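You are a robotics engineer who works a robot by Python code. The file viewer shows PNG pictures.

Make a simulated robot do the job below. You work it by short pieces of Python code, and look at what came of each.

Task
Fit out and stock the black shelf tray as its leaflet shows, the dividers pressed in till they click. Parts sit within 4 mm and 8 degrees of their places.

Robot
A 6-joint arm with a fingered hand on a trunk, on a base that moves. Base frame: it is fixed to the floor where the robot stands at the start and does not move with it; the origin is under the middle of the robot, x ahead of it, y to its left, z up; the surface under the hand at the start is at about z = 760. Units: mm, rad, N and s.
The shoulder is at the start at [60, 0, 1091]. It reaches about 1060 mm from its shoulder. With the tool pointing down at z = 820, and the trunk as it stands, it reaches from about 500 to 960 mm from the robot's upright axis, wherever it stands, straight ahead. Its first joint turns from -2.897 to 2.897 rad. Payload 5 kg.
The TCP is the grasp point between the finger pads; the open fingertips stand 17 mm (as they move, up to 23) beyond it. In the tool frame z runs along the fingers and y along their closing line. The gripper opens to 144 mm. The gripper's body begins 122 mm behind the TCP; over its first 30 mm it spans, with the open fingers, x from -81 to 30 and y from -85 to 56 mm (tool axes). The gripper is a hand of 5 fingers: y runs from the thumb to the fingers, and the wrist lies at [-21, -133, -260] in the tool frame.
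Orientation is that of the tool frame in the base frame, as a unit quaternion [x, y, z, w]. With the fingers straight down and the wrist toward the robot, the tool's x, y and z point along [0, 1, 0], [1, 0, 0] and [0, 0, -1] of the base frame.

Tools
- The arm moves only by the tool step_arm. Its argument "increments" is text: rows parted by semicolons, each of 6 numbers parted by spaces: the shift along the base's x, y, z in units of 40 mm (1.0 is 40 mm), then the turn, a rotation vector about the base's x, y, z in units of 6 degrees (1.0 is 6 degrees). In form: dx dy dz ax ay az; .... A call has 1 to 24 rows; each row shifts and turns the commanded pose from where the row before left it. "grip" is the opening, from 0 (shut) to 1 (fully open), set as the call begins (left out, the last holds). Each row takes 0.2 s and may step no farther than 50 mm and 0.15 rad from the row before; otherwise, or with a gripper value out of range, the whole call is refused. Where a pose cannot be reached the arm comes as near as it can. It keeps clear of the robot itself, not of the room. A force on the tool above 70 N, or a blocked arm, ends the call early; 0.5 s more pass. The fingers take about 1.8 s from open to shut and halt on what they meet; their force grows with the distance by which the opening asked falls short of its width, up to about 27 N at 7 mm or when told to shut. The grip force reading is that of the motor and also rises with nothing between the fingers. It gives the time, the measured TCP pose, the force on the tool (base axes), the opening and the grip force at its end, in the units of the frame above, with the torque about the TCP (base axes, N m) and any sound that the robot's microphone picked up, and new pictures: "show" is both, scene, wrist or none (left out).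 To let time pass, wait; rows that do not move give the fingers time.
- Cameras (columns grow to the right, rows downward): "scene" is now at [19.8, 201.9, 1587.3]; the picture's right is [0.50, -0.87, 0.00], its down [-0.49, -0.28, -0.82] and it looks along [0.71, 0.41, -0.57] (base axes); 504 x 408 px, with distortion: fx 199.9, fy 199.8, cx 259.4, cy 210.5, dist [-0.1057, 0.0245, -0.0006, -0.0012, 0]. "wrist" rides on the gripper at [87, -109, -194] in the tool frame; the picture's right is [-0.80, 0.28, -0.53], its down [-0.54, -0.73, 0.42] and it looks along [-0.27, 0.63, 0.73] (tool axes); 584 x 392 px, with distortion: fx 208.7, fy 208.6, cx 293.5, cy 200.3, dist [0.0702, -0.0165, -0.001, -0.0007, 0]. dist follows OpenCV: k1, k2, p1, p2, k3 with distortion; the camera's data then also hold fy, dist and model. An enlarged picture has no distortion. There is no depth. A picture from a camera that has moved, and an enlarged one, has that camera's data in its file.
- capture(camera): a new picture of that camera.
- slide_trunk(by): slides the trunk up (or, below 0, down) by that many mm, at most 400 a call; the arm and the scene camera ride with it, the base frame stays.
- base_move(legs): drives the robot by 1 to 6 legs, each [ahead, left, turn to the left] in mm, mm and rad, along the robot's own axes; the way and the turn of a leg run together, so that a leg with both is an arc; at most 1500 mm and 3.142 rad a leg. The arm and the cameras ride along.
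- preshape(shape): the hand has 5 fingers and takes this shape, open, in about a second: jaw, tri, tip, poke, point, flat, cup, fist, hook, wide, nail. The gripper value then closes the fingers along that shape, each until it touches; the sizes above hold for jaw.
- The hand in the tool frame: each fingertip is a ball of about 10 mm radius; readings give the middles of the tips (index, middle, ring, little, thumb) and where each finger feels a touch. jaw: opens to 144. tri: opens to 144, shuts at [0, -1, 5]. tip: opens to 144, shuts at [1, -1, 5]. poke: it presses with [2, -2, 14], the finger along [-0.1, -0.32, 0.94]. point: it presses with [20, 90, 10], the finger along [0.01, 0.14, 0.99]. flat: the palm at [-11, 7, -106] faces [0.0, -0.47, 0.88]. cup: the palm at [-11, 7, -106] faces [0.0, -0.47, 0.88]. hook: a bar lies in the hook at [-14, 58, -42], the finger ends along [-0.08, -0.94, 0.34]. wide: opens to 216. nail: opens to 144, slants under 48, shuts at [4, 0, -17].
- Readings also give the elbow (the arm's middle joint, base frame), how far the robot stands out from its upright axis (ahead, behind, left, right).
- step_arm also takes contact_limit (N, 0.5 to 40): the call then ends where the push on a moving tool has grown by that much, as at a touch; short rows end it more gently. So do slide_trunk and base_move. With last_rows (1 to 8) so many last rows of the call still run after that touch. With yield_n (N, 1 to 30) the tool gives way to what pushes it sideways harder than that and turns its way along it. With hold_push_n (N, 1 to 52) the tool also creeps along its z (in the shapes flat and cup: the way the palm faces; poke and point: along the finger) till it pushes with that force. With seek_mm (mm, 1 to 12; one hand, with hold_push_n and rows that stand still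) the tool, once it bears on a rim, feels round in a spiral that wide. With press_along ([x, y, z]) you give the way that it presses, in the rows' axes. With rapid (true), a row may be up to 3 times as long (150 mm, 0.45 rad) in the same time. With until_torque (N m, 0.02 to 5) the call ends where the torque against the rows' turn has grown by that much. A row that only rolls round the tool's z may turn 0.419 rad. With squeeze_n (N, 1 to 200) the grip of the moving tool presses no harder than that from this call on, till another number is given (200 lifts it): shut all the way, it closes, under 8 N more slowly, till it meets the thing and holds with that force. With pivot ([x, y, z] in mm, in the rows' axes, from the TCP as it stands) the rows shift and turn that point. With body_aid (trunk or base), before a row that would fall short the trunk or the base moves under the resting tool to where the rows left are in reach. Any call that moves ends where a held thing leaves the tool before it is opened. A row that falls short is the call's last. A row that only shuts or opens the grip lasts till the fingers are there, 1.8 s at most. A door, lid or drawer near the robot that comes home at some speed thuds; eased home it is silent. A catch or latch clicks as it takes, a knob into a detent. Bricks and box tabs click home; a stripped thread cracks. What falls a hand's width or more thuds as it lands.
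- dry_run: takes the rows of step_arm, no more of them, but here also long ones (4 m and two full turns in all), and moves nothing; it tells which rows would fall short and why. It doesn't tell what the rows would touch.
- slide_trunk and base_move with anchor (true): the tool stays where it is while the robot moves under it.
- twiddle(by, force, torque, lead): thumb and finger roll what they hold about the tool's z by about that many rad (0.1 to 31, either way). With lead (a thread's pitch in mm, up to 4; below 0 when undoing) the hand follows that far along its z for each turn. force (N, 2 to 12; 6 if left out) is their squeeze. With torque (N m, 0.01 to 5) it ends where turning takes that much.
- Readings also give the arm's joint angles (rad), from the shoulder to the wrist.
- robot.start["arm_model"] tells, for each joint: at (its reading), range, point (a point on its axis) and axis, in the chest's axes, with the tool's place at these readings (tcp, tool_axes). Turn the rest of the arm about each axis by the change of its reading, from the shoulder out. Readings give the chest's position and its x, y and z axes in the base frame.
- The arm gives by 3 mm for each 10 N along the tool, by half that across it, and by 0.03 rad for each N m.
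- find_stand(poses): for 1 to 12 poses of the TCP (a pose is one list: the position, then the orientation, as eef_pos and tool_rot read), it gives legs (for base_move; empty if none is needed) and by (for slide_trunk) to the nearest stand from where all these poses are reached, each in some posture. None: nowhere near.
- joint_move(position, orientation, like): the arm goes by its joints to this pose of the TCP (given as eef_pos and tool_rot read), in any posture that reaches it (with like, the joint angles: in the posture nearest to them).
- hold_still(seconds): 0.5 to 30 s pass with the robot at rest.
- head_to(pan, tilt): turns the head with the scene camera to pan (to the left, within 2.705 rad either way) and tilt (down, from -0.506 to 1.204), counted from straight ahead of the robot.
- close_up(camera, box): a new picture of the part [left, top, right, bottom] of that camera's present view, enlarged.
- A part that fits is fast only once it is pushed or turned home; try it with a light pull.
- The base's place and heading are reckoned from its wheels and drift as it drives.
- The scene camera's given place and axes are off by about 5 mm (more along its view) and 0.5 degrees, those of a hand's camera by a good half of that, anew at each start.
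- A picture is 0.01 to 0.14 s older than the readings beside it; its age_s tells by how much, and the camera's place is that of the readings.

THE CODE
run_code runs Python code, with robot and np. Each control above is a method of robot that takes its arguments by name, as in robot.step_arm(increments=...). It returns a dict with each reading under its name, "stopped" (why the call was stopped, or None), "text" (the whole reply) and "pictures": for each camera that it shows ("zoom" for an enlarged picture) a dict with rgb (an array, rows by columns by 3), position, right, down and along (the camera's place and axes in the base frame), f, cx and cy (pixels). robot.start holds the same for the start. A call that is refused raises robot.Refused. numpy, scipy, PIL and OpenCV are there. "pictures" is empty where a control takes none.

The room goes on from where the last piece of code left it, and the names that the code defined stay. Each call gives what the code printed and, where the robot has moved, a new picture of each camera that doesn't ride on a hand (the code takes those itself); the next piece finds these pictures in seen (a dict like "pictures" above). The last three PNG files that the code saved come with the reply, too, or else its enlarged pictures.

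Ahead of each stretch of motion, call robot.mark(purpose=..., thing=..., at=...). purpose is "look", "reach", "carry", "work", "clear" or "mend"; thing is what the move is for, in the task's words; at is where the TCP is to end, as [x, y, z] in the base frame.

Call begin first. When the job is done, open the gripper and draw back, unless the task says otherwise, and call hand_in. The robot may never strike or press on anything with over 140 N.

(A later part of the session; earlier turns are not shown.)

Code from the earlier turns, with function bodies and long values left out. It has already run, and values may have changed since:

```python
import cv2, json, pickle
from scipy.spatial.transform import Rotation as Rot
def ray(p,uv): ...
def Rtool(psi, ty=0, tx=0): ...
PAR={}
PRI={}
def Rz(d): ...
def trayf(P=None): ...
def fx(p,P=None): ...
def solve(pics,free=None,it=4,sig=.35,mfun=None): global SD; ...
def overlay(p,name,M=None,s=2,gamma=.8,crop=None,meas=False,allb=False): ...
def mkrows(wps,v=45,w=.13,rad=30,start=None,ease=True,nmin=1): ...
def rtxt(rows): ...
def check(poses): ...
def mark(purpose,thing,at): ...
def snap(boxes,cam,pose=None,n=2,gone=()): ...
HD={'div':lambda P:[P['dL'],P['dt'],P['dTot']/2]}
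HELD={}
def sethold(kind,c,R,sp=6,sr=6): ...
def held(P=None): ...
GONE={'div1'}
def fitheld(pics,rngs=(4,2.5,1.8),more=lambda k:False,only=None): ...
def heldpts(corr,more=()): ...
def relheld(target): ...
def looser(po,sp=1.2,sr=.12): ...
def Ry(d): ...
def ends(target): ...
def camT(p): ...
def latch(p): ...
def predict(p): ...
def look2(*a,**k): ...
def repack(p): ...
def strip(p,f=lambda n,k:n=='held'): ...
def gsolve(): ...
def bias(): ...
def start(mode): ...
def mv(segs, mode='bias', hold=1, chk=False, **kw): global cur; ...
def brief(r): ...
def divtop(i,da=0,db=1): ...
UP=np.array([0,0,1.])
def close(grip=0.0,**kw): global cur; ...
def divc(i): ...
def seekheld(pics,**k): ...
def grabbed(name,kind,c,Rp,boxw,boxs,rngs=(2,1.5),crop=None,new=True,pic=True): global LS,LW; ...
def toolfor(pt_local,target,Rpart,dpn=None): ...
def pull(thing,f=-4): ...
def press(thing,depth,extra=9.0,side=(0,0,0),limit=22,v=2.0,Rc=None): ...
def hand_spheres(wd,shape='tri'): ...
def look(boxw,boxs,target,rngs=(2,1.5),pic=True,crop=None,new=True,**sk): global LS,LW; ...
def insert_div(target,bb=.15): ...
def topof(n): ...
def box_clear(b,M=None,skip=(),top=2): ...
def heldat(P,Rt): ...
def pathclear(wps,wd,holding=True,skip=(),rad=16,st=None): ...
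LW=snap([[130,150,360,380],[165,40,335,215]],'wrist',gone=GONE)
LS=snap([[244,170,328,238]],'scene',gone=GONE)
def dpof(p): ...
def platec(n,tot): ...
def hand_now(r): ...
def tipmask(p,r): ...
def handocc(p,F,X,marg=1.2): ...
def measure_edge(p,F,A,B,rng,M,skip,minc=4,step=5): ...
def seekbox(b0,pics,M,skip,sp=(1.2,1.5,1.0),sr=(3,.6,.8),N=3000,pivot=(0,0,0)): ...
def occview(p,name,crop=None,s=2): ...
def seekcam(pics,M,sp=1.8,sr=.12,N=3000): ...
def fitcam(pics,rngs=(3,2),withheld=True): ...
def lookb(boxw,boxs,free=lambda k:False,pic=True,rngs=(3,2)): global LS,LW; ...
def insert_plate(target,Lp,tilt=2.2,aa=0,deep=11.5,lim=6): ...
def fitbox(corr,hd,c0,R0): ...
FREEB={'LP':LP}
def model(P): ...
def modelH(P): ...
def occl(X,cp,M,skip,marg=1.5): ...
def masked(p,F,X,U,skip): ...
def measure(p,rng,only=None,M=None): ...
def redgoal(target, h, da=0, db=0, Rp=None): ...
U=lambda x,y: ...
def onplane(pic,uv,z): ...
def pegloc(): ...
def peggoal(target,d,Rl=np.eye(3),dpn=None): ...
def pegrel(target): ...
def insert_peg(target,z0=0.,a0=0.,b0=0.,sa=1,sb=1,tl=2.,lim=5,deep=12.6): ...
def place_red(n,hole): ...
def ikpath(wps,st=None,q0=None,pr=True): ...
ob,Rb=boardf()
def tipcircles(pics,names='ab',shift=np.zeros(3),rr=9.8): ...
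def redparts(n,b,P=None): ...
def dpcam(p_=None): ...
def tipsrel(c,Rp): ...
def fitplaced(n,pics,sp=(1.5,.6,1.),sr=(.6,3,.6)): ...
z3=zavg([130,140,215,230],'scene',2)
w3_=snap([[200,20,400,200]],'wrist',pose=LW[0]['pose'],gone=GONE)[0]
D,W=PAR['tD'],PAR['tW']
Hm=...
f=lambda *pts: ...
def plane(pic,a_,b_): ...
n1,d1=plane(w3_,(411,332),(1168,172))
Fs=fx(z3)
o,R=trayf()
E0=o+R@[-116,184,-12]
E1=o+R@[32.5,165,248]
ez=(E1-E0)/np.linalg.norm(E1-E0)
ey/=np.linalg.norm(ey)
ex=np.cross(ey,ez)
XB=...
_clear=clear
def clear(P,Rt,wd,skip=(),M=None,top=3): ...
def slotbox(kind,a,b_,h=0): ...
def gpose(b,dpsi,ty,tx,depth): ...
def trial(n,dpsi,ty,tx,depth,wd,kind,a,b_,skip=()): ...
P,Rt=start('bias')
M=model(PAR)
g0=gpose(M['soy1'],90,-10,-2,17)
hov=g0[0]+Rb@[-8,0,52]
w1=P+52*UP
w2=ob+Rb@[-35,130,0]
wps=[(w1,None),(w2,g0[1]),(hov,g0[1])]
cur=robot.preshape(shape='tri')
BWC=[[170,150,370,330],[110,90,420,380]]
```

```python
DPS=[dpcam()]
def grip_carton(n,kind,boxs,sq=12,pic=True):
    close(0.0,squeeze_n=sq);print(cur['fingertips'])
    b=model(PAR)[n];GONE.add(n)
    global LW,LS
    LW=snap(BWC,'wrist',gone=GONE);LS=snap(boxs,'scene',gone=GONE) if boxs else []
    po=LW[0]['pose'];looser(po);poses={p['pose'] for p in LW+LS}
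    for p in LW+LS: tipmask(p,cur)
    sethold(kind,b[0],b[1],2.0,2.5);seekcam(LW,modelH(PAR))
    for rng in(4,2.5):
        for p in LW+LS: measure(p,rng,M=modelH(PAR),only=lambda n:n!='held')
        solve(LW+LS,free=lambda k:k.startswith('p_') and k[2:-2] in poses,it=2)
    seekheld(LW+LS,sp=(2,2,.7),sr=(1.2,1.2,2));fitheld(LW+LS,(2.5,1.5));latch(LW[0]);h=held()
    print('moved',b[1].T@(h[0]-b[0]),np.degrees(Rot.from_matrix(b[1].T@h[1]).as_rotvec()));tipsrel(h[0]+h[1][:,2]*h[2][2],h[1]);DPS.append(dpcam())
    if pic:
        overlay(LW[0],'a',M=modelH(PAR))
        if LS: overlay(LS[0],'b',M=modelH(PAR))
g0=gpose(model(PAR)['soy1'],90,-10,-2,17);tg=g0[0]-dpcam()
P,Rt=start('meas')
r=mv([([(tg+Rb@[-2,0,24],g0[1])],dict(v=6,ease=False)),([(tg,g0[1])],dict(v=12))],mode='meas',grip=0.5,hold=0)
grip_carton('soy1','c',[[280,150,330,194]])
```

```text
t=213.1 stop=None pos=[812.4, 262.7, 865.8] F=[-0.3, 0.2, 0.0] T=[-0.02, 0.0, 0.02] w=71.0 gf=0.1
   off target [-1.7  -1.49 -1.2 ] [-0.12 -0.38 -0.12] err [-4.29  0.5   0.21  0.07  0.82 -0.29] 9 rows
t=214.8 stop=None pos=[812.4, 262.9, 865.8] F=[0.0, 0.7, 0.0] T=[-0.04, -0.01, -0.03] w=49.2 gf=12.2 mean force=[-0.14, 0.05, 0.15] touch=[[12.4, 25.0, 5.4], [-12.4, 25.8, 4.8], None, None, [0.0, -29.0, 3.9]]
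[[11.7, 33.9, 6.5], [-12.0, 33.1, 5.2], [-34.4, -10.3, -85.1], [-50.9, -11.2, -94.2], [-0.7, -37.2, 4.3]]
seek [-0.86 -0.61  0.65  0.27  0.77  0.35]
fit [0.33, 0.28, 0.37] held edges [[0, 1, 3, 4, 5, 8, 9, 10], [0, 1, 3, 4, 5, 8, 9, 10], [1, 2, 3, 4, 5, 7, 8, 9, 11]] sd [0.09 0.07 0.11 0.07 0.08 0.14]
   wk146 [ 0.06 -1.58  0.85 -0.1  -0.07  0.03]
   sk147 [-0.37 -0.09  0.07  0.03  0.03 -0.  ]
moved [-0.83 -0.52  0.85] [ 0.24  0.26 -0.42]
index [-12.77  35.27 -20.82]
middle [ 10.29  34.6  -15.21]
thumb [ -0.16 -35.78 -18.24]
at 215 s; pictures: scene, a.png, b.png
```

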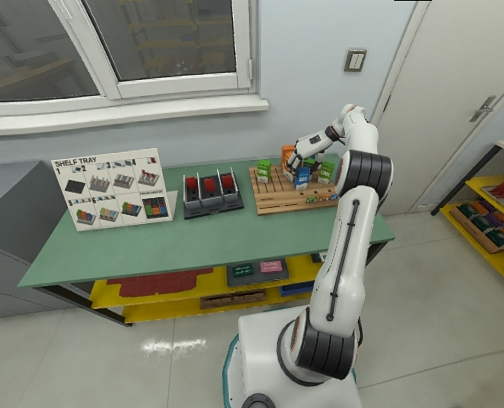

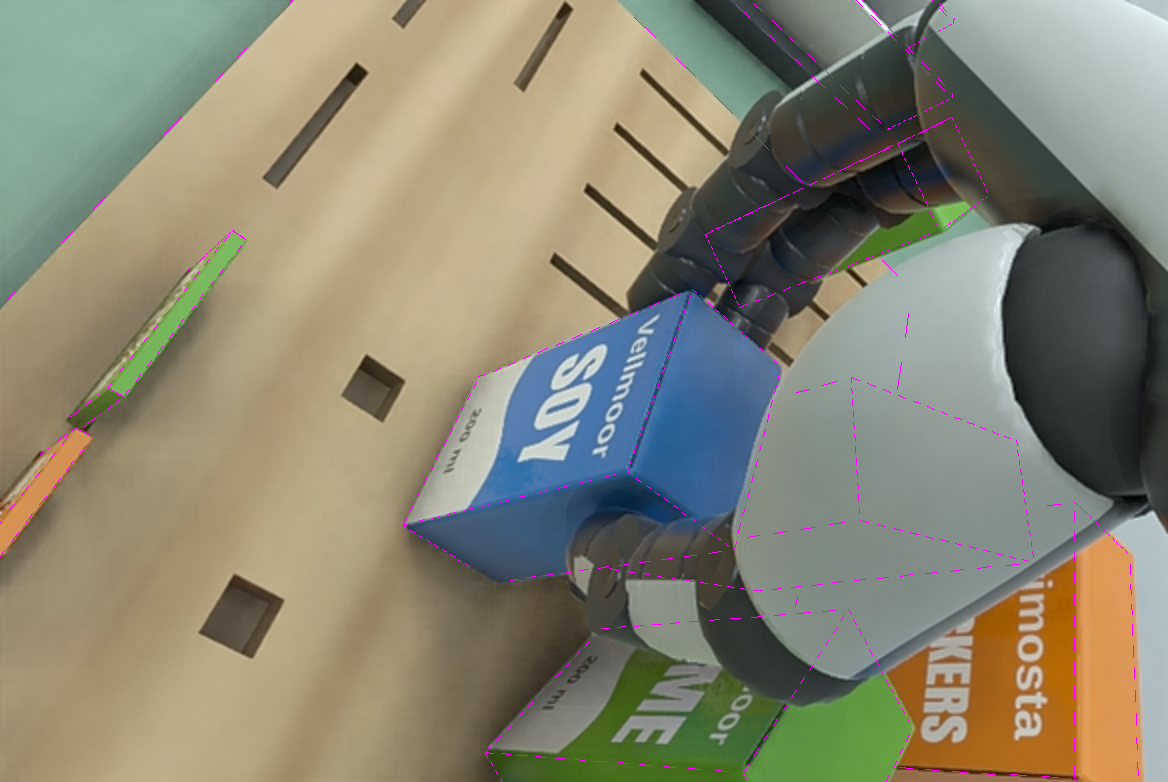

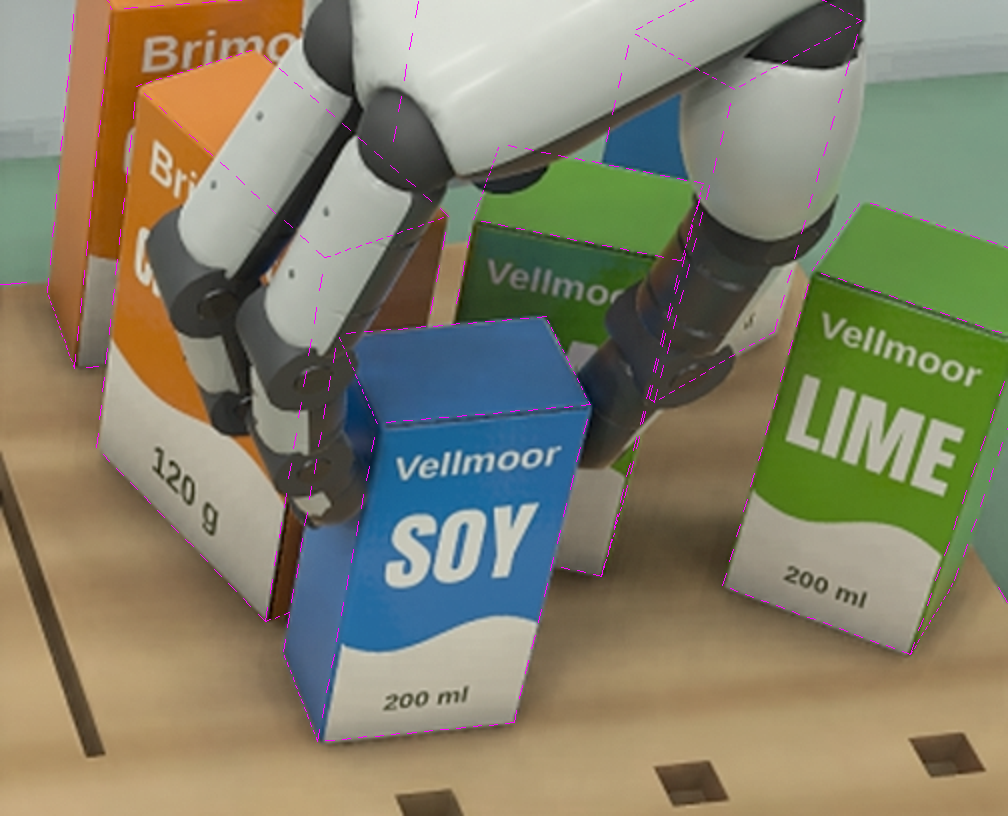

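```python
def cgoal(a,b_,h,Rl=np.eye(3),dpn=None):
    o,R=trayf();return toolfor((0,0,-1),o+R@[a,b_,h],R@Rl,dpn=dpn)
def crel():
    o,R=trayf();h=held();bot=h[0]-h[1][:,2]*h[2][2];print('carton bottom',R.T@(bot-o),'top',R.T@(h[0]+h[1][:,2]*h[2][2]-o),'rot',np.degrees(Rot.from_matrix(R.T@h[1]).as_rotvec()))
def clook(boxs,pic=True):
    global LW,LS
    LW=snap(BWC,'wrist',gone=GONE);LS=snap(boxs,'scene',gone=GONE) if boxs else []
    po=LW[0]['pose'];looser(po)
    for p in LW+LS: tipmask(p,cur)
    fitcam(LW+LS);predict(LW[0]);seekheld(LW+LS,sp=(1.5,1.5,1.5),sr=(1.5,1.5,1.2));fitheld(LW+LS,(2,1.5));old=HELD['inc'];latch(LW[0]);crel();DPS.append(dpcam())
    print('   moved in hand',old[1].T@(HELD['inc'][0]-old[0]),np.degrees(Rot.from_matrix(old[1].T@HELD['inc'][1]).as_rotvec()))
    if pic:
        overlay(LW[0],'a',M=modelH(PAR),gamma=.7)
        if LS: overlay(LS[0],'b',M=modelH(PAR),gamma=.7)
P,Rt=start('bias');g=cgoal(-52,-82.4,57,dpn=np.zeros(3))
mark('carry','soy carton to the right lane',cgoal(-56,-82.4,0,dpn=np.zeros(3))[0])
w1=P+Rb@[-10,0,35];w2=ob+Rb@[-50,120,0];w2[2]=g[0][2]+8;w3=g[0]+R@[0,-25,9]
wps=[(w1,None),(w2,None),(w3,g[1]),g];pathclear(wps,52,rad=18)
r=mv([(wps,dict(v=38,rad=18))],chk=True)
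clook([[200,156,254,200],[172,160,256,228]])
```

```text
hand [(15.8, 'cr1'), (41.3, 'lime2'), (56.7, 'lime3'), (62.6, 'lime1')] part [(9.9, 'board'), (12.6, 'D4'), (12.7, 'D3'), (15.0, 'cr1')]
ik err 0.0 min [-0.05  0.51  0.96  0.04  1.56 -2.76] max [ 0.46  0.77  1.26  0.25  1.95 -2.33] step [0.06 0.07 0.08 0.04 0.06 0.06]
t=217.9 stop=None pos=[699.6, 579.0, 925.1] F=[-0.4, -0.4, -2.2] T=[0.01, -0.03, -0.04] w=49.2 gf=12.3 touch=[[11.9, 25.3, 5.4], [-12.3, 24.8, 5.1], None, None, [-0.2, -29.6, 3.8]]
   off target [-0.53  1.19  0.28] [-0.09 -0.06  0.32] err [-4.15  2.05  0.98 -0.04  0.98  0.01] 12 rows
seek [-0.36 -0.21  0.1  -0.11  0.87  0.52]
fit [0.19, 0.24, 0.33, 0.24] held edges [[0, 1, 3, 4, 5, 7, 8, 9, 10], [0, 1, 3, 4, 5, 7, 8, 9, 10], [1, 2, 3, 4, 5, 7, 8, 9, 11], [1, 2, 3, 4, 5, 7, 8, 9, 11]] sd [0.14 0.08 0.15 0.06 0.08 0.11]
   wk148 [ 1.41 -0.16  0.4   0.01 -0.06  0.05]
   sk149 [ 0.44 -0.21 -0.73 -0.02 -0.01  0.05]
carton bottom [-53.95 -83.47  57.09] top [-52.76 -83.14 161.4 ] rot [-0.18  0.66  0.96]
   moved in hand [-0.45 -0.35  0.2 ] [-0.14  0.87  0.65]
at 218 s; pictures: scene, a.png, b.png
```

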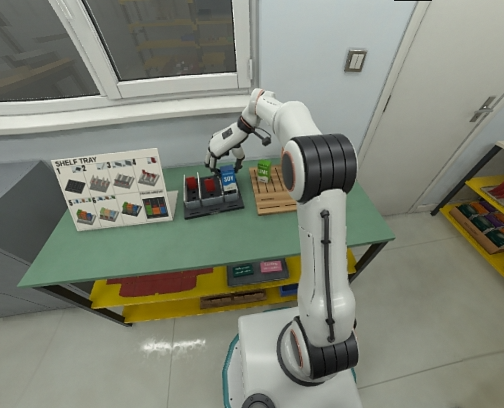

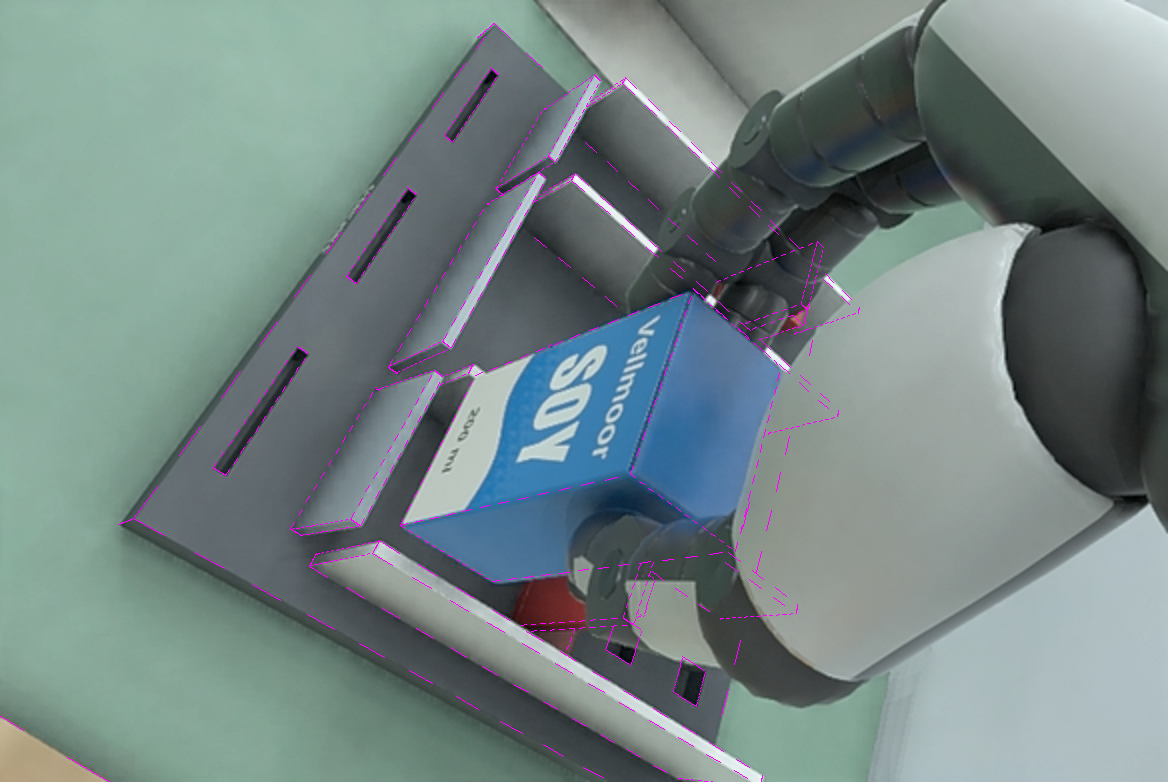

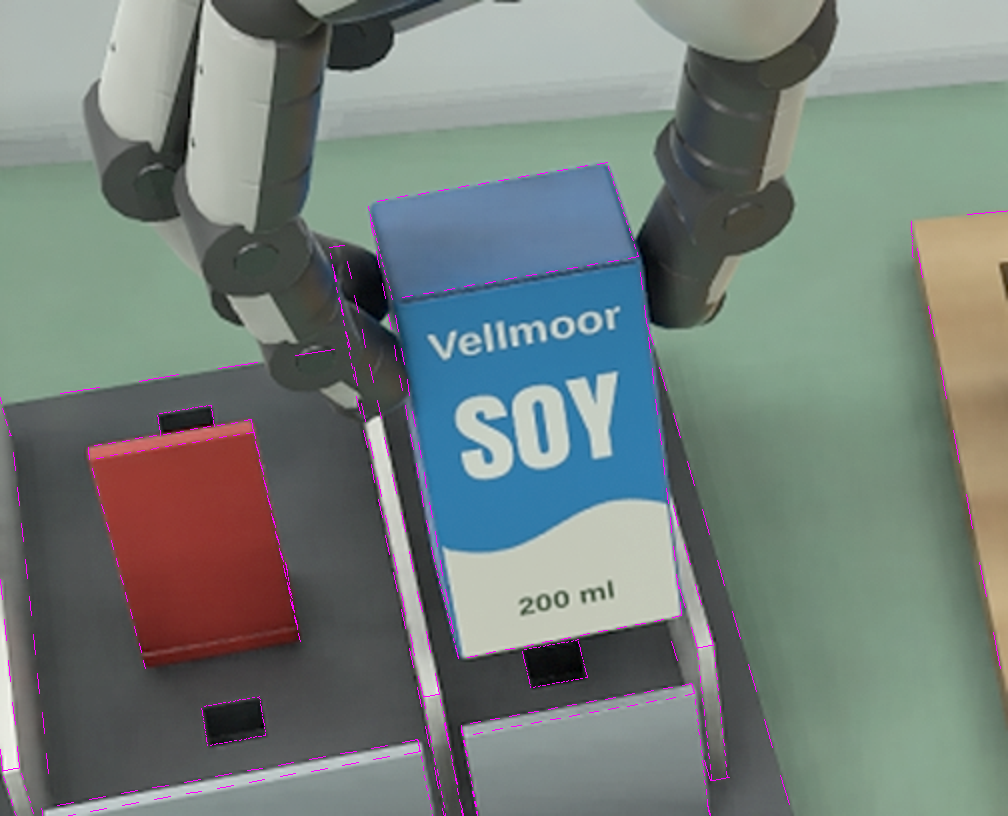

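```python
def lower(path,lim=5.5):
    wps=[cgoal(*p_) for p_ in path]
    return mv([(wps,dict(v=5,w=.02,rad=3,ease=False))],mode='meas',contact_limit=lim)
r=lower([(-52.5,-82.4,49),(-52.5,-82.4,33),(-56,-82.4,10),(-56,-82.4,-1.8)])
clook([[200,164,254,208],[172,160,256,228]])
```

```text
t=220.7 stop=None pos=[698.6, 578.4, 869.0] F=[1.8, 0.4, 1.8] T=[0.02, 0.01, -0.03] w=48.5 gf=11.9 touch=[[13.9, 25.2, 4.8], [-13.2, 25.0, 4.0], None, None, [0.1, -28.8, 4.3]]
   off target [ 2.19 -0.13  2.8 ] [ 0.15 -0.01 -0.19] err [-1.96  1.92  3.79  0.13  0.97 -0.17] 13 rows
seek [ 0.32 -0.1   0.22 -0.2  -0.06  0.2 ]
fit [0.22, 0.24, 0.3, 0.22] held edges [[1, 3, 5, 7, 8, 9], [1, 3, 5, 7, 8, 9], [1, 3, 5, 7, 8, 9, 11], [1, 3, 5, 7, 8, 9, 11]] sd [0.16 0.09 0.15 0.1  0.16 0.13]
   wk150 [ 0.58 -0.55 -0.12  0.03 -0.13  0.07]
   sk151 [ 0.47 -0.28 -0.76 -0.01 -0.01  0.05]
carton bottom [-55.36 -82.78   0.98] top [-55.25 -82.81 105.31] rot [0.02 0.06 0.05]
   moved in hand [-0.11 -0.07  0.43] [-0.18  0.07  0.16]
at 221 s; pictures: scene, a.png, b.png
```

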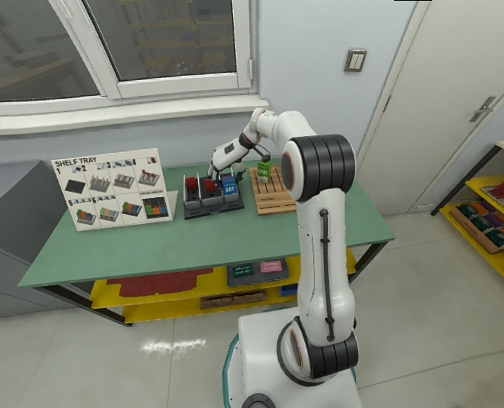

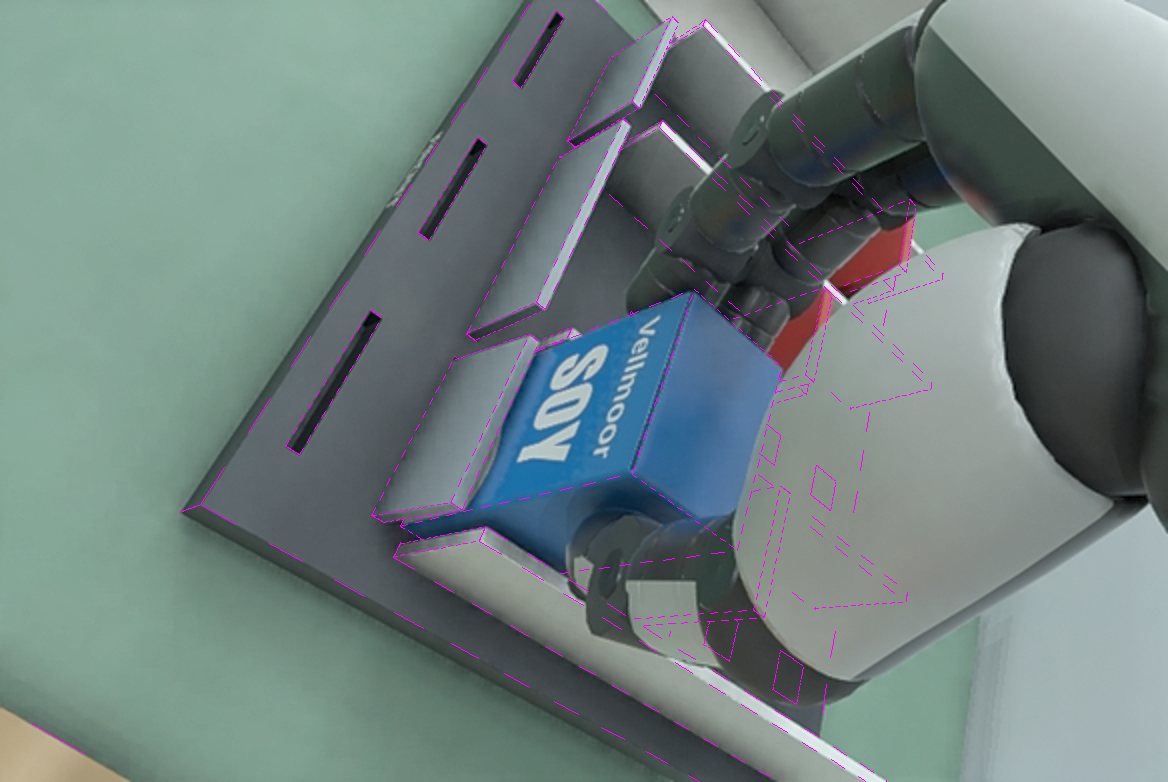

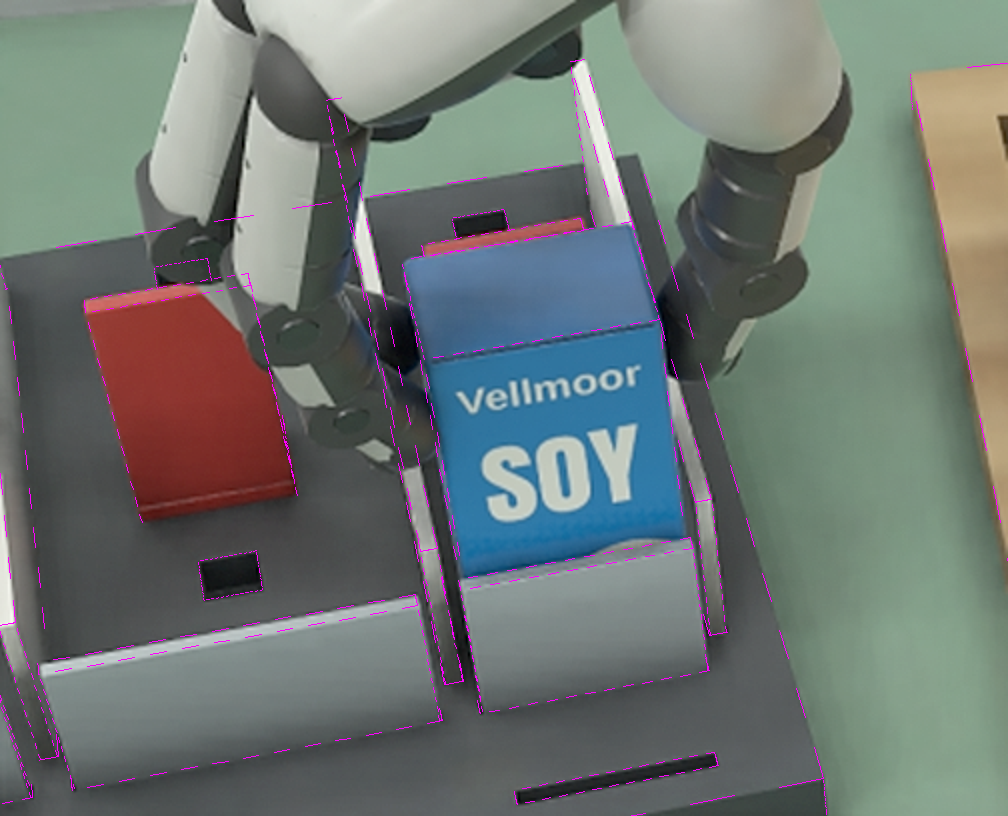

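```python
PAR['cH']=104.9;PRI['cH']=(104.9,.2)
def settle(name,kind):
    o,R=trayf();h=held();l=R.T@(h[0]-o);yaw=np.degrees(Rot.from_matrix(R.T@h[1]).as_rotvec())[2];hd=np.array(HD[kind](PAR),float)
    FREEB[name]=(o+R@[l[0],l[1],hd[2]],R@Rz(yaw),hd,'box');print(name,l[:2],yaw)
settle('S1','c')
mark('clear','soy carton',np.array(cur['eef_pos'])+45*UP)
close(0.5)
DP=np.mean(DPS,0);print(np.array(DPS),DP)
M=model(PAR)
for ty in(10,15,20):
    g0=gpose(M['soy2'],-90,ty,-2,16);print(ty,clear(*g0,72,skip=('soy2',)),clear(g0[0]+140*UP,g0[1],54,top=1));ikpath([(g0[0]+140*UP,g0[1]),g0])
```

```text
S1 [-55.3 -82.8] 0.04617083310376124
t=222.8 stop=None pos=[698.9, 578.6, 869.1] F=[-0.8, -0.3, 0.5] T=[0.0, 0.01, 0.0] w=71.6 gf=0.0 mean force=[0.25, 0.12, 0.08]
[[ 2.01 -0.19 -3.76]
 [ 1.99  0.37 -2.82]
 [ 1.31  0.28 -3.93]
 [ 0.08  0.34 -4.37]] [ 1.35  0.2  -3.72]
10 [(19.4, 'lime2', [1.0, -55.0, -22.0]), (49.8, 'cr2', [2.0, -55.0, -30.0]), (57.1, 'lime3', [-54.0, 5.0, -72.0])] [(69.0, 'sill', [15.0, 56.0, -32.0])]
    [ 984.  182. 1005.] err 0.0 [ 0.29  0.82  0.6  -0.75  1.32  0.5 ]
    [984. 182. 865.] err 0.0 [ 0.29  0.78  1.01 -0.73  0.91  0.82]
15 [(18.3, 'lime2', [1.0, -55.0, -22.0]), (51.4, 'lime3', [-54.0, 5.0, -72.0]), (51.5, 'cr2', [0.0, -49.0, -2.0])] [(72.1, 'sill', [15.0, 56.0, -32.0])]
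    [ 984.  182. 1005.] err 0.0 [ 0.32  0.72  0.78 -0.64  1.15  0.59]
    [984. 182. 865.] err 0.0 [ 0.32  0.73  1.11 -0.65  0.78  0.88]
20 [(17.0, 'lime2', [1.0, -55.0, -22.0]), (45.5, 'lime3', [-54.0, 1.0, -76.0]), (51.4, 'cr2', [0.0, -47.0, 5.0])] [(74.2, 'sill', [14.0, 47.0, -9.0])]
    [ 983.  182. 1005.] err 0.0 [ 0.34  0.66  0.91 -0.54  1.01  0.66]
    [983. 182. 865.] err 0.0 [ 0.34  0.69  1.2  -0.56  0.65  0.92]
at 223 s; pictures: scene
```

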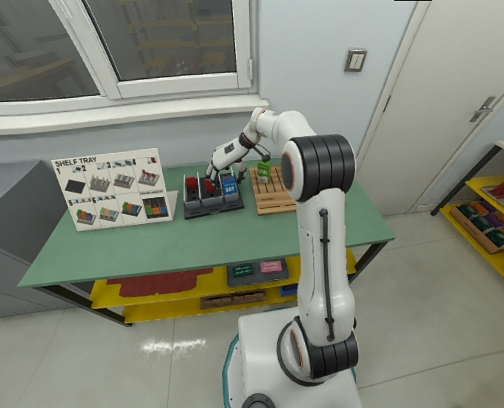

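```python
def slerp(A,B,t): return Rot.from_rotvec(t*Rot.from_matrix(B@A.T).as_rotvec()).as_matrix()@A
P,Rt=start('bias');g0=gpose(M['soy2'],-90,12,-2,16);hov=g0[0]-DP+38*UP
w1=P+52*UP;w3=hov+36*UP+Rb@[-12,25,0]
wps=[(w1,None),(w3,g0[1]),(hov,g0[1])]
pathclear([(w+DP,r_) for w,r_ in wps],72,holding=False,rad=22,st=[P+DP,Rt])
rows,poses=mkrows(wps,start=[P,Rt],v=44,w=.145,rad=22);print(len(rows));check(poses);print(robot.dry_run(increments=rtxt(rows))['text'])
```

```text
hand [(8.9, 'S1'), (17.5, 'soy2'), (19.6, 'cr1'), (34.4, 'lime2')] part []
22
ik err 0.0 min [-0.05  0.31  0.99 -0.69  0.52 -2.36] max [0.3  0.74 1.61 0.63 1.45 0.76] step [0.04 0.08 0.13 0.2  0.14 0.29]
every row is in reach
fingertips at the last pose, as now bent (base frame): [[1025.0, 161.0, 905.0], [1008.0, 143.0, 900.0], [938.0, 154.0, 976.0], [925.0, 141.0, 982.0], [948.0, 216.0, 901.0]]
at 223 s; pictures: scene
```

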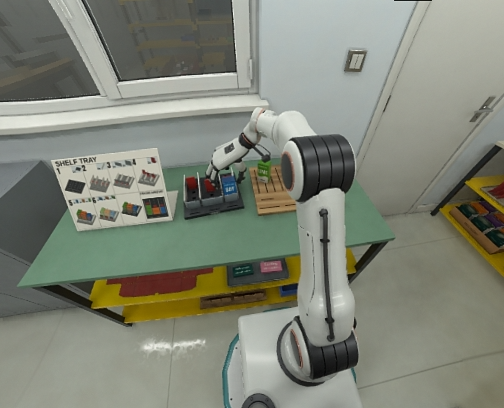

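```python
mark('reach','second soy carton',g0[0]-DP)
r=mv([(wps,dict(v=44,w=.145,rad=22))],chk=True)
dp=lookb(BWC,[[295,140,345,184],[276,140,360,208]],free=lambda k:k in('soy2x','soy2y','soy2t'))
print([PAR['soy2'+k] for k in 'xyt'],dpcam());tipsrel(topof('soy2'),model(PAR)['soy2'][1])
```

```text
ik err 0.0 min [-0.05  0.31  0.99 -0.69  0.52 -2.36] max [0.3  0.74 1.61 0.63 1.45 0.76] step [0.04 0.08 0.13 0.2  0.14 0.29]
t=228.5 stop=None pos=[983.1, 181.6, 908.8] F=[-0.1, -0.7, -0.4] T=[0.0, 0.0, 0.02] w=71.6 gf=0.0
   off target [ 0.53 -0.56  2.3 ] [ 0.18 -0.07  0.14] err [-3.08  0.3   3.01  0.57 -0.95 -0.36] 23 rows
fit [0.42, 0.42, 0.28, 0.31] [ 1.67 -2.02  0.1  -0.07  0.09 -0.09] dp [ 1.17 -2.37  0.16]
[np.float64(983.9502688747046), np.float64(184.09161700012072), np.float64(44.94735649512414)] [ 2.87 -0.69 -5.06]
index [ 14.36 -49.23  26.75]
middle [-10.62 -48.73  21.01]
thumb [-2.17 43.83 22.02]
at 228 s; pictures: scene, a.png, b.png
```

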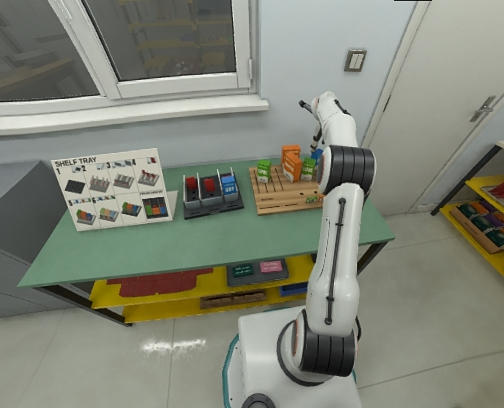

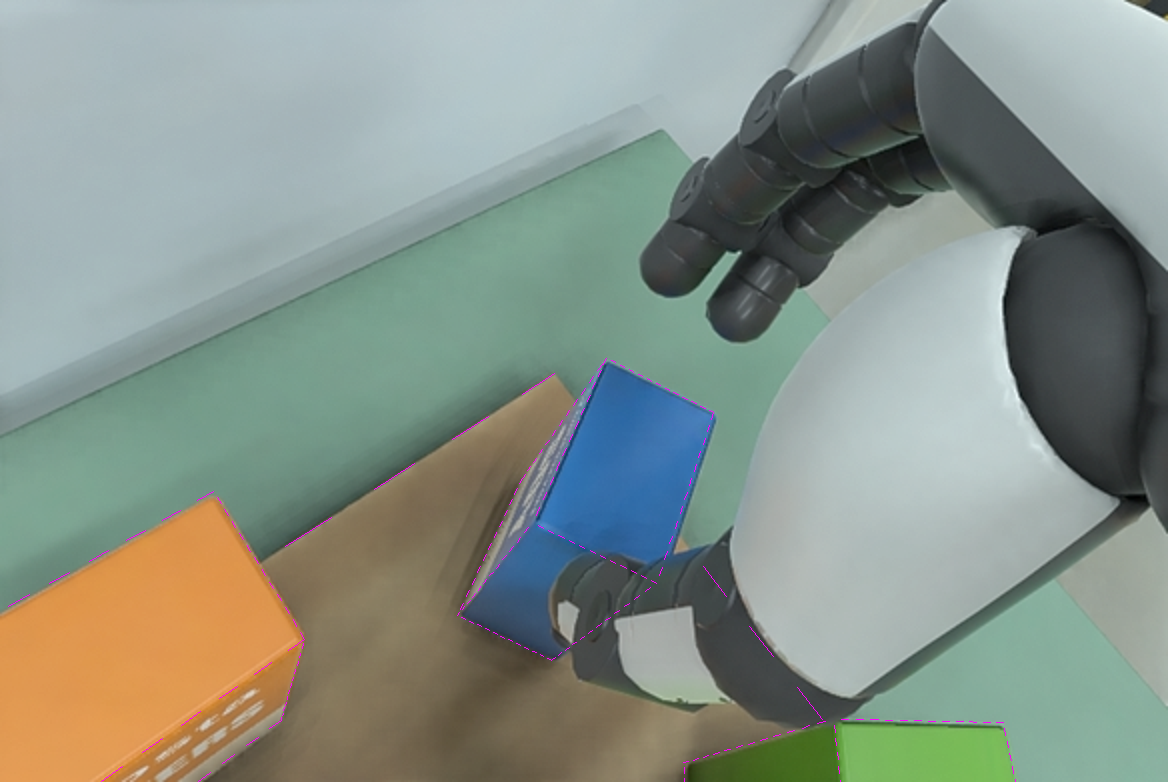

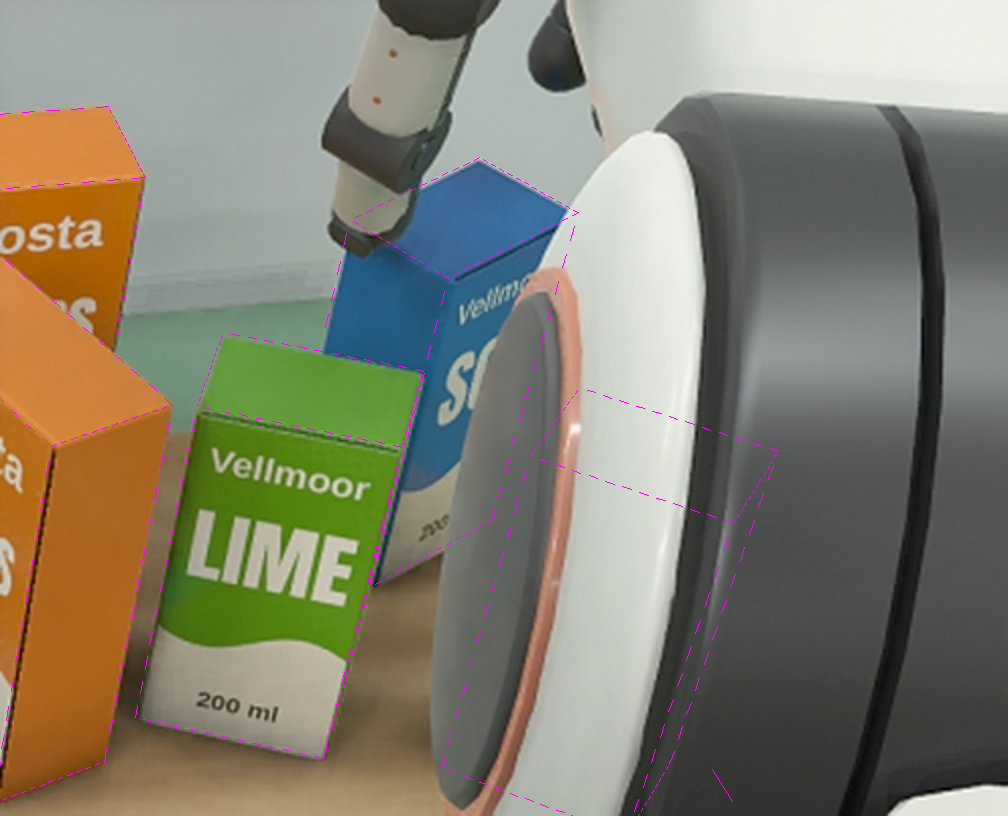

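```python
g0=gpose(model(PAR)['soy2'],-90,12,-1,16);tg=g0[0]-dpcam()
r=mv([([(tg+22*UP,g0[1]),(tg,g0[1])],dict(v=14,rad=6))],mode='meas',hold=0)
grip_carton('soy2','c',None)
P,Rt=start('bias');g=cgoal(-14.6,-82.4,113,dpn=np.zeros(3))
w1=P+Rb@[0,0,125];w2=P+Rb@[-30,60,142];w3=g[0]+R@[0,-70,22]
wps=[(w1,None),(w2,None),(w3,g[1]),g];pathclear(wps,52,rad=22)
rows,poses=mkrows(wps,start=[P,Rt],v=40,rad=22);print(len(rows));check(poses)
```

```text
t=229.5 stop=None pos=[981.3, 185.5, 866.5] F=[0.3, -0.2, 0.7] T=[-0.02, 0.02, 0.05] w=71.6 gf=0.2
   off target [ 0.32  2.1  -3.33] [-0.32  0.48  0.05] err [-2.77  2.4  -0.32  0.21 -0.49 -0.33] 4 rows
t=231.2 stop=None pos=[981.5, 185.2, 866.9] F=[0.0, 0.2, -0.2] T=[0.0, -0.06, -0.04] w=47.8 gf=11.9 mean force=[-0.01, -0.13, 0.21] touch=[[12.3, 25.0, 6.4], [-13.0, 25.0, 6.0], None, None, [0.5, -29.1, 4.3]]
[[12.2, 32.3, 5.6], [-11.7, 33.0, 5.9], [-34.6, -9.8, -84.8], [-50.3, -10.3, -94.7], [-0.5, -36.3, 3.9]]
seek [-0.1   1.82  0.13 -0.14  0.12 -0.14]
fit [0.32, 0.36] held edges [[1, 3, 5, 6, 7, 10, 11], [1, 3, 5, 6, 7, 10, 11]] sd [0.31 0.46 0.61 0.23 0.21 0.15]
   wk154 [ 1.59 -0.79  0.57 -0.12  0.03 -0.08]
moved [-0.03  2.57  0.83] [ 0.3   0.06 -0.42]
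index [ 11.7  -35.17 -15.89]
middle [-11.65 -36.09 -20.98]
thumb [ -1.4   33.33 -18.23]
hand [(28.7, 'lime2'), (52.0, 'cr2'), (60.3, 'lime3'), (74.3, 'sill')] part [(9.3, 'S1'), (9.9, 'board'), (21.4, 'cr1'), (32.7, 'lime2')]
17
ik err 0.0 min [-0.49  0.47  0.73 -1.34  1.01  0.58] max [ 0.29  0.79  1.16 -0.71  1.99  1.34] step [0.07 0.11 0.16 0.07 0.12 0.11]
at 231 s; pictures: scene, a.png
```

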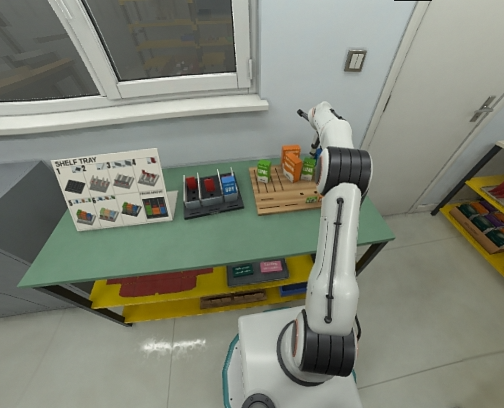

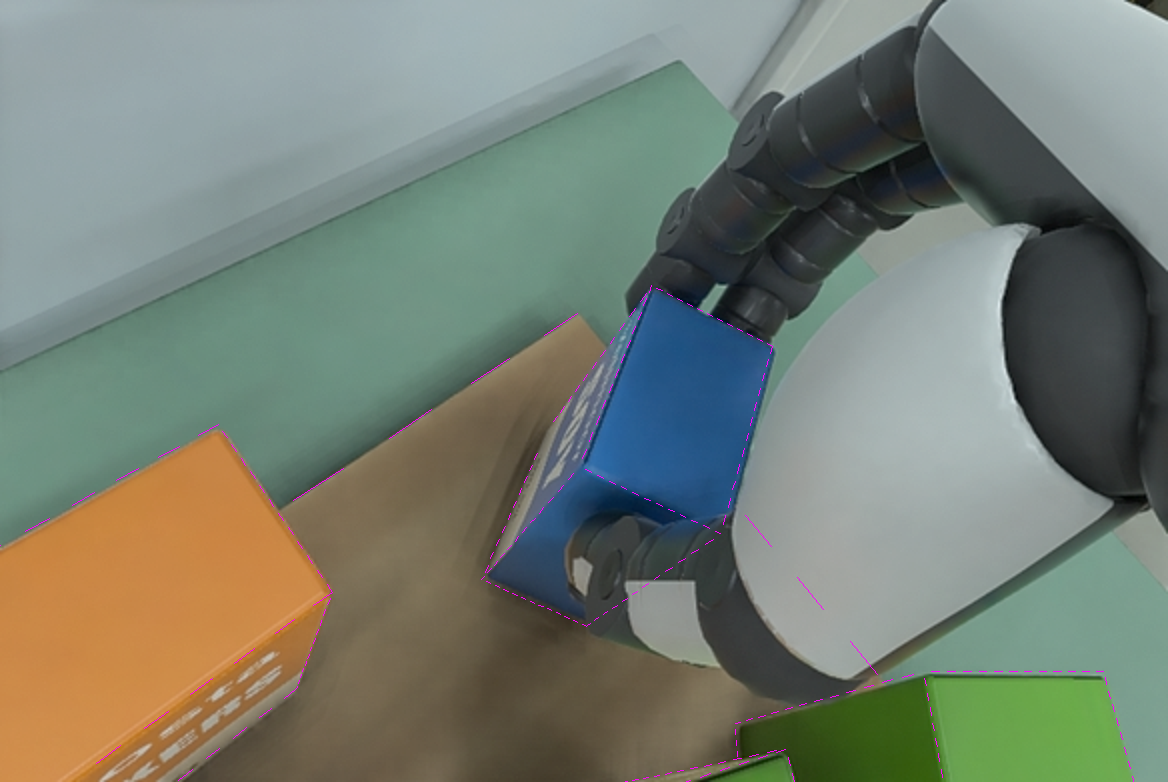

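```python
g=cgoal(-6,-82.4,82,dpn=DP*0)
mark('carry','second soy carton to the right lane',cgoal(-15.5,-82.4,0,dpn=DP*0)[0])
w1=P+Rb@[0,0,120];w2=P+Rb@[-25,60,143];w3=g[0]+R@[8,-120,55];w4=g[0]+R@[3,-15,22]
wps=[(w1,None),(w2,None),(w3,g[1]),(w4,None),g];pathclear(wps,52,rad=22)
r=mv([(wps,dict(v=40,rad=22))],chk=True)
clook([[200,150,254,194],[172,150,256,228]])
```

```text
hand [(28.7, 'lime2'), (52.0, 'cr2'), (58.8, 'S1'), (60.3, 'lime3')] part [(10.1, 'board'), (12.2, 'R3'), (13.1, 'S1'), (22.5, 'cr1')]
ik err 0.0 min [-0.48  0.51  0.74 -1.32  1.01  0.59] max [ 0.29  0.79  1.09 -0.71  1.93  1.41] step [0.07 0.1  0.13 0.07 0.12 0.12]
t=235.9 stop=None pos=[746.5, 597.9, 951.0] F=[0.8, 0.4, -1.6] T=[-0.01, 0.02, -0.01] w=47.4 gf=11.9 touch=[[12.0, 24.7, 5.7], [-12.9, 25.7, 6.1], None, None, [0.6, -29.2, 4.4]]
   off target [ 0.26  2.08 -0.05] [-0.29 -1.46 -0.03] err [-3.14  3.06  0.85  0.13 -1.   -0.32] 18 rows
seek [ 0.28  1.48  2.64 -1.66  0.5   0.23]
fit [0.26, 0.24, 0.08, 0.1] held edges [[1, 2, 5, 6, 7, 10, 11], [1, 2, 5, 6, 7, 10, 11], [], []] sd [0.13 0.35 0.61 0.21 0.1  0.15]
   sk156 [-0.1  -0.18  0.03 -0.02  0.01  0.01]
   wk155 [ 0.13 -0.22  0.34  0.04  0.09  0.2 ]
carton bottom [ -1.62 -80.21  86.33] top [ -2.9  -75.27 191.1 ] rot [-2.7  -0.69  0.28]
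   moved in hand [0.42 1.78 3.31] [-1.85  0.57  0.09]
at 236 s; pictures: scene, a.png, b.png
```

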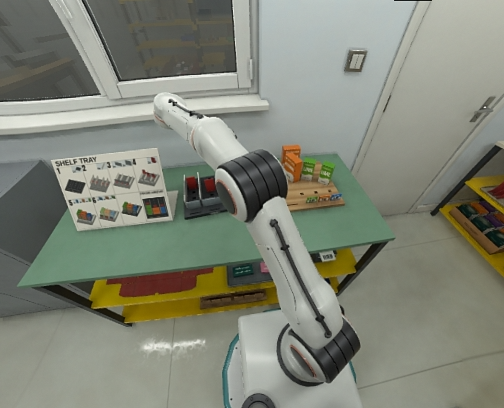

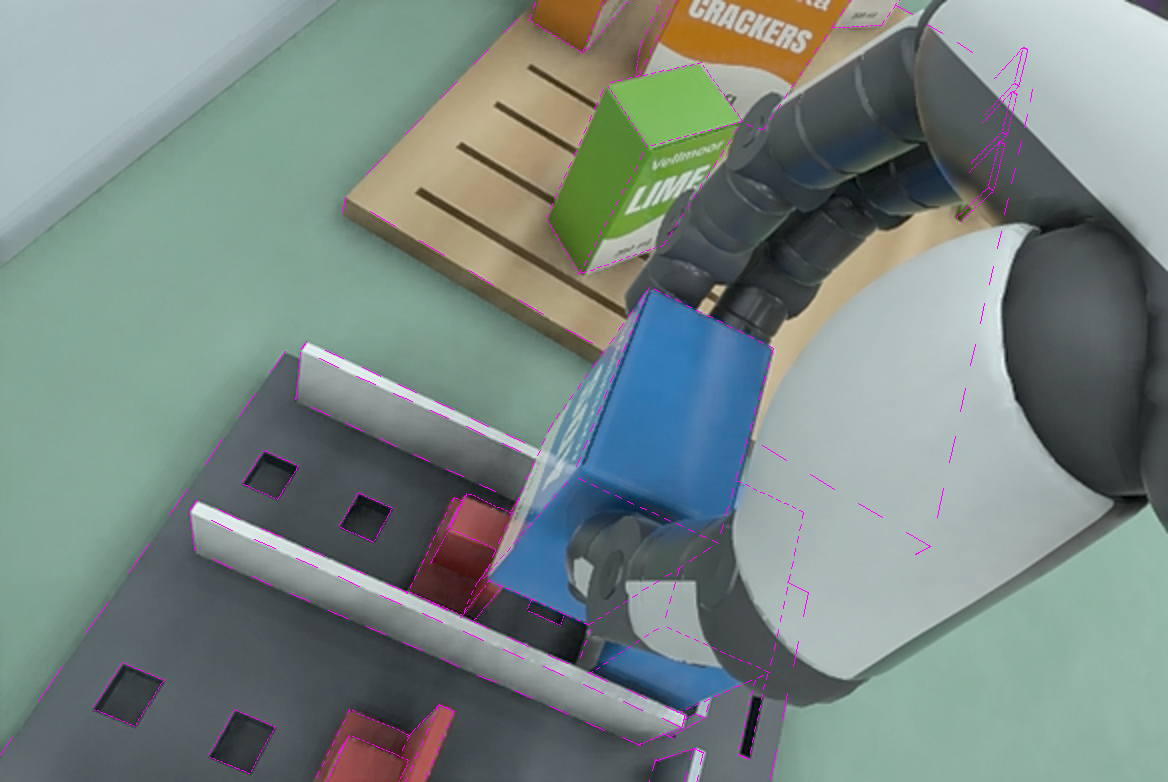

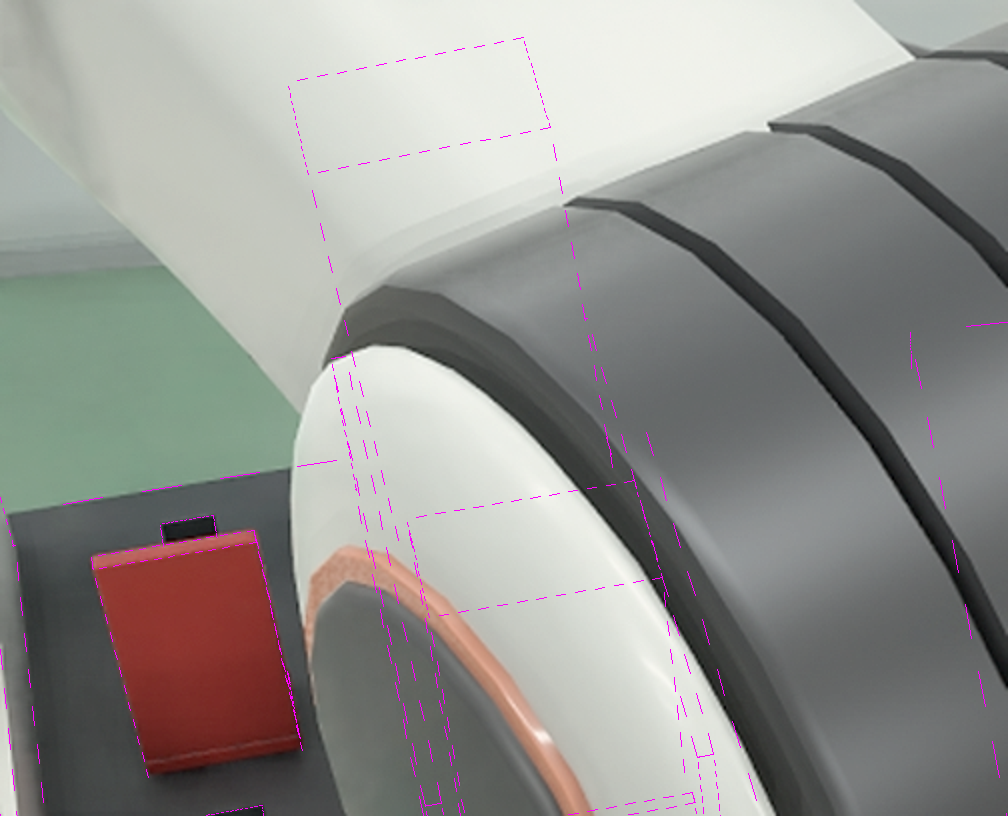

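```python
def tipfit(depth,pics):
    # slide the held carton along the camera's ray till it lies between the tips at the known depth, then refit with that fixed
    for it in range(2):
        h=held();P,Rt=start('meas');T=np.array(cur['fingertips']);X=P+dpcam()+T@Rt.T
        ax=1 if abs(Rt[:,1]@h[1][:,1])>.7 else 0
        top=h[0]+h[1][:,2]*h[2][2];f_=(X[0]+X[1])/2;u=(f_-X[4])/np.linalg.norm(f_-X[4]);mid=(f_+X[4])/2+.45*u
        l=h[1].T@(mid-top);v=top-camT(pics[0])[0];v/=np.linalg.norm(v);vl=h[1].T@v
        s=(vl[ax]*l[ax]*2+vl[2]*(l[2]+depth))/(2*vl[ax]**2+vl[2]**2);print('mid',l,'slide',s)
        sethold(HELD['kind'],h[0]+s*v,h[1],.12,1.5);fitheld(pics,(2,1.5))
    latch(pics[0]);crel()
tipfit(17.6,LW);h=held();tipsrel(h[0]+h[1][:,2]*h[2][2],h[1]);overlay(LW[0],'a',M=modelH(PAR),crop=[200,100,440,360],s=3)
```

```text
mid [ -1.41  -4.38 -21.78] slide 6.509939829592992
fit [0.31, 0.25] held edges [[1, 2, 3, 5, 6, 7, 10, 11], [1, 2, 3, 5, 6, 7, 10, 11]] sd [0.08 0.09 0.11 0.1  0.1  0.16]
   wk155 [-0.16 -0.47  0.41  0.08  0.06  0.21]
mid [ -0.17  -0.53 -16.09] slide -0.6329194500325043
fit [0.29, 0.24] held edges [[1, 2, 3, 5, 6, 7, 10, 11], [1, 2, 3, 5, 6, 7, 10, 11]] sd [0.08 0.09 0.11 0.09 0.09 0.16]
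   wk155 [-0.2  -0.37  0.36  0.06  0.05  0.21]
carton bottom [ -2.12 -81.56  81.28] top [ -3.97 -79.57 186.14] rot [-1.09 -1.01  0.24]
index [ 11.69 -34.44 -14.3 ]
middle [-11.64 -35.22 -19.48]
thumb [ -1.07  34.14 -16.37]
at 236 s; pictures: a.png
```

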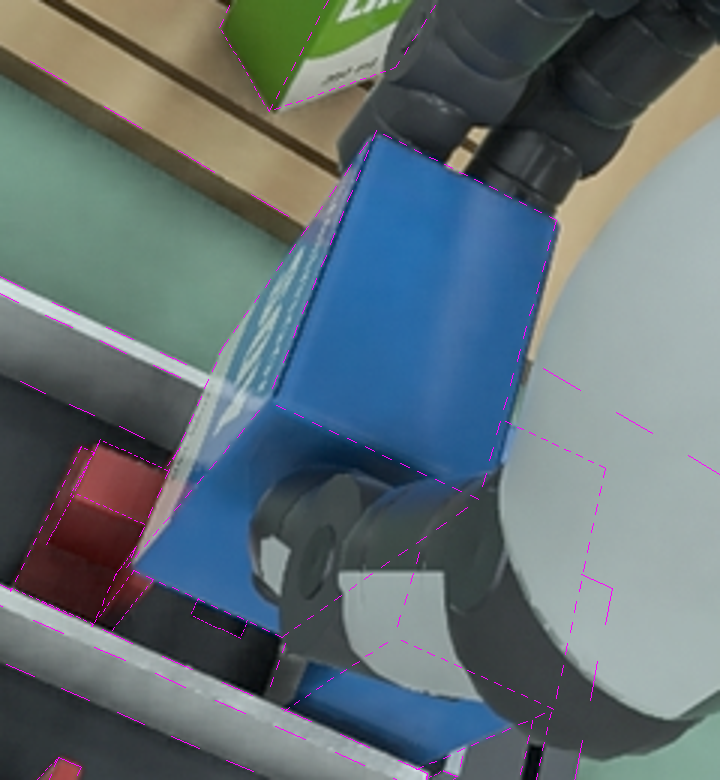

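```python
r=lower([(-14.2,-82.4,77),(-14.4,-82.4,30),(-15.8,-82.4,8),(-15.8,-82.4,-1.6)])
LW=snap(BWC,'wrist',gone=GONE);LS=[];looser(LW[0]['pose'])
for p_ in LW: tipmask(p_,cur)
fitcam(LW);predict(LW[0]);h=held();sethold('c',h[0],h[1],.3,1.5);fitheld(LW,(2.5,1.5));latch(LW[0]);crel();overlay(LW[0],'a',M=modelH(PAR))
```

```text
t=239.9 stop=None pos=[735.6, 589.6, 869.5] F=[0.6, 0.6, 3.2] T=[0.0, -0.04, 0.01] w=47.4 gf=11.8 touch=[[12.3, 25.4, 7.0], [-11.7, 24.8, 5.7], None, None, [0.2, -29.4, 3.7]]
   off target [-0.9  -1.18  1.36] [-0.29  0.02  0.05] err [-4.04  1.88  2.21 -0.17 -0.98 -0.29] 19 rows
fit [0.26, 0.24] held edges [[1, 3, 7, 10, 11], [1, 3, 5, 7, 10, 11]] sd [0.12 0.24 0.24 0.22 0.16 0.17]
   wk157 [ 0.78 -0.13  0.6   0.07  0.04  0.13]
carton bottom [-16.05 -83.91  -0.75] top [-16.27 -83.94 104.15] rot [ 0.01 -0.12  0.09]
at 240 s; pictures: scene, a.png
```

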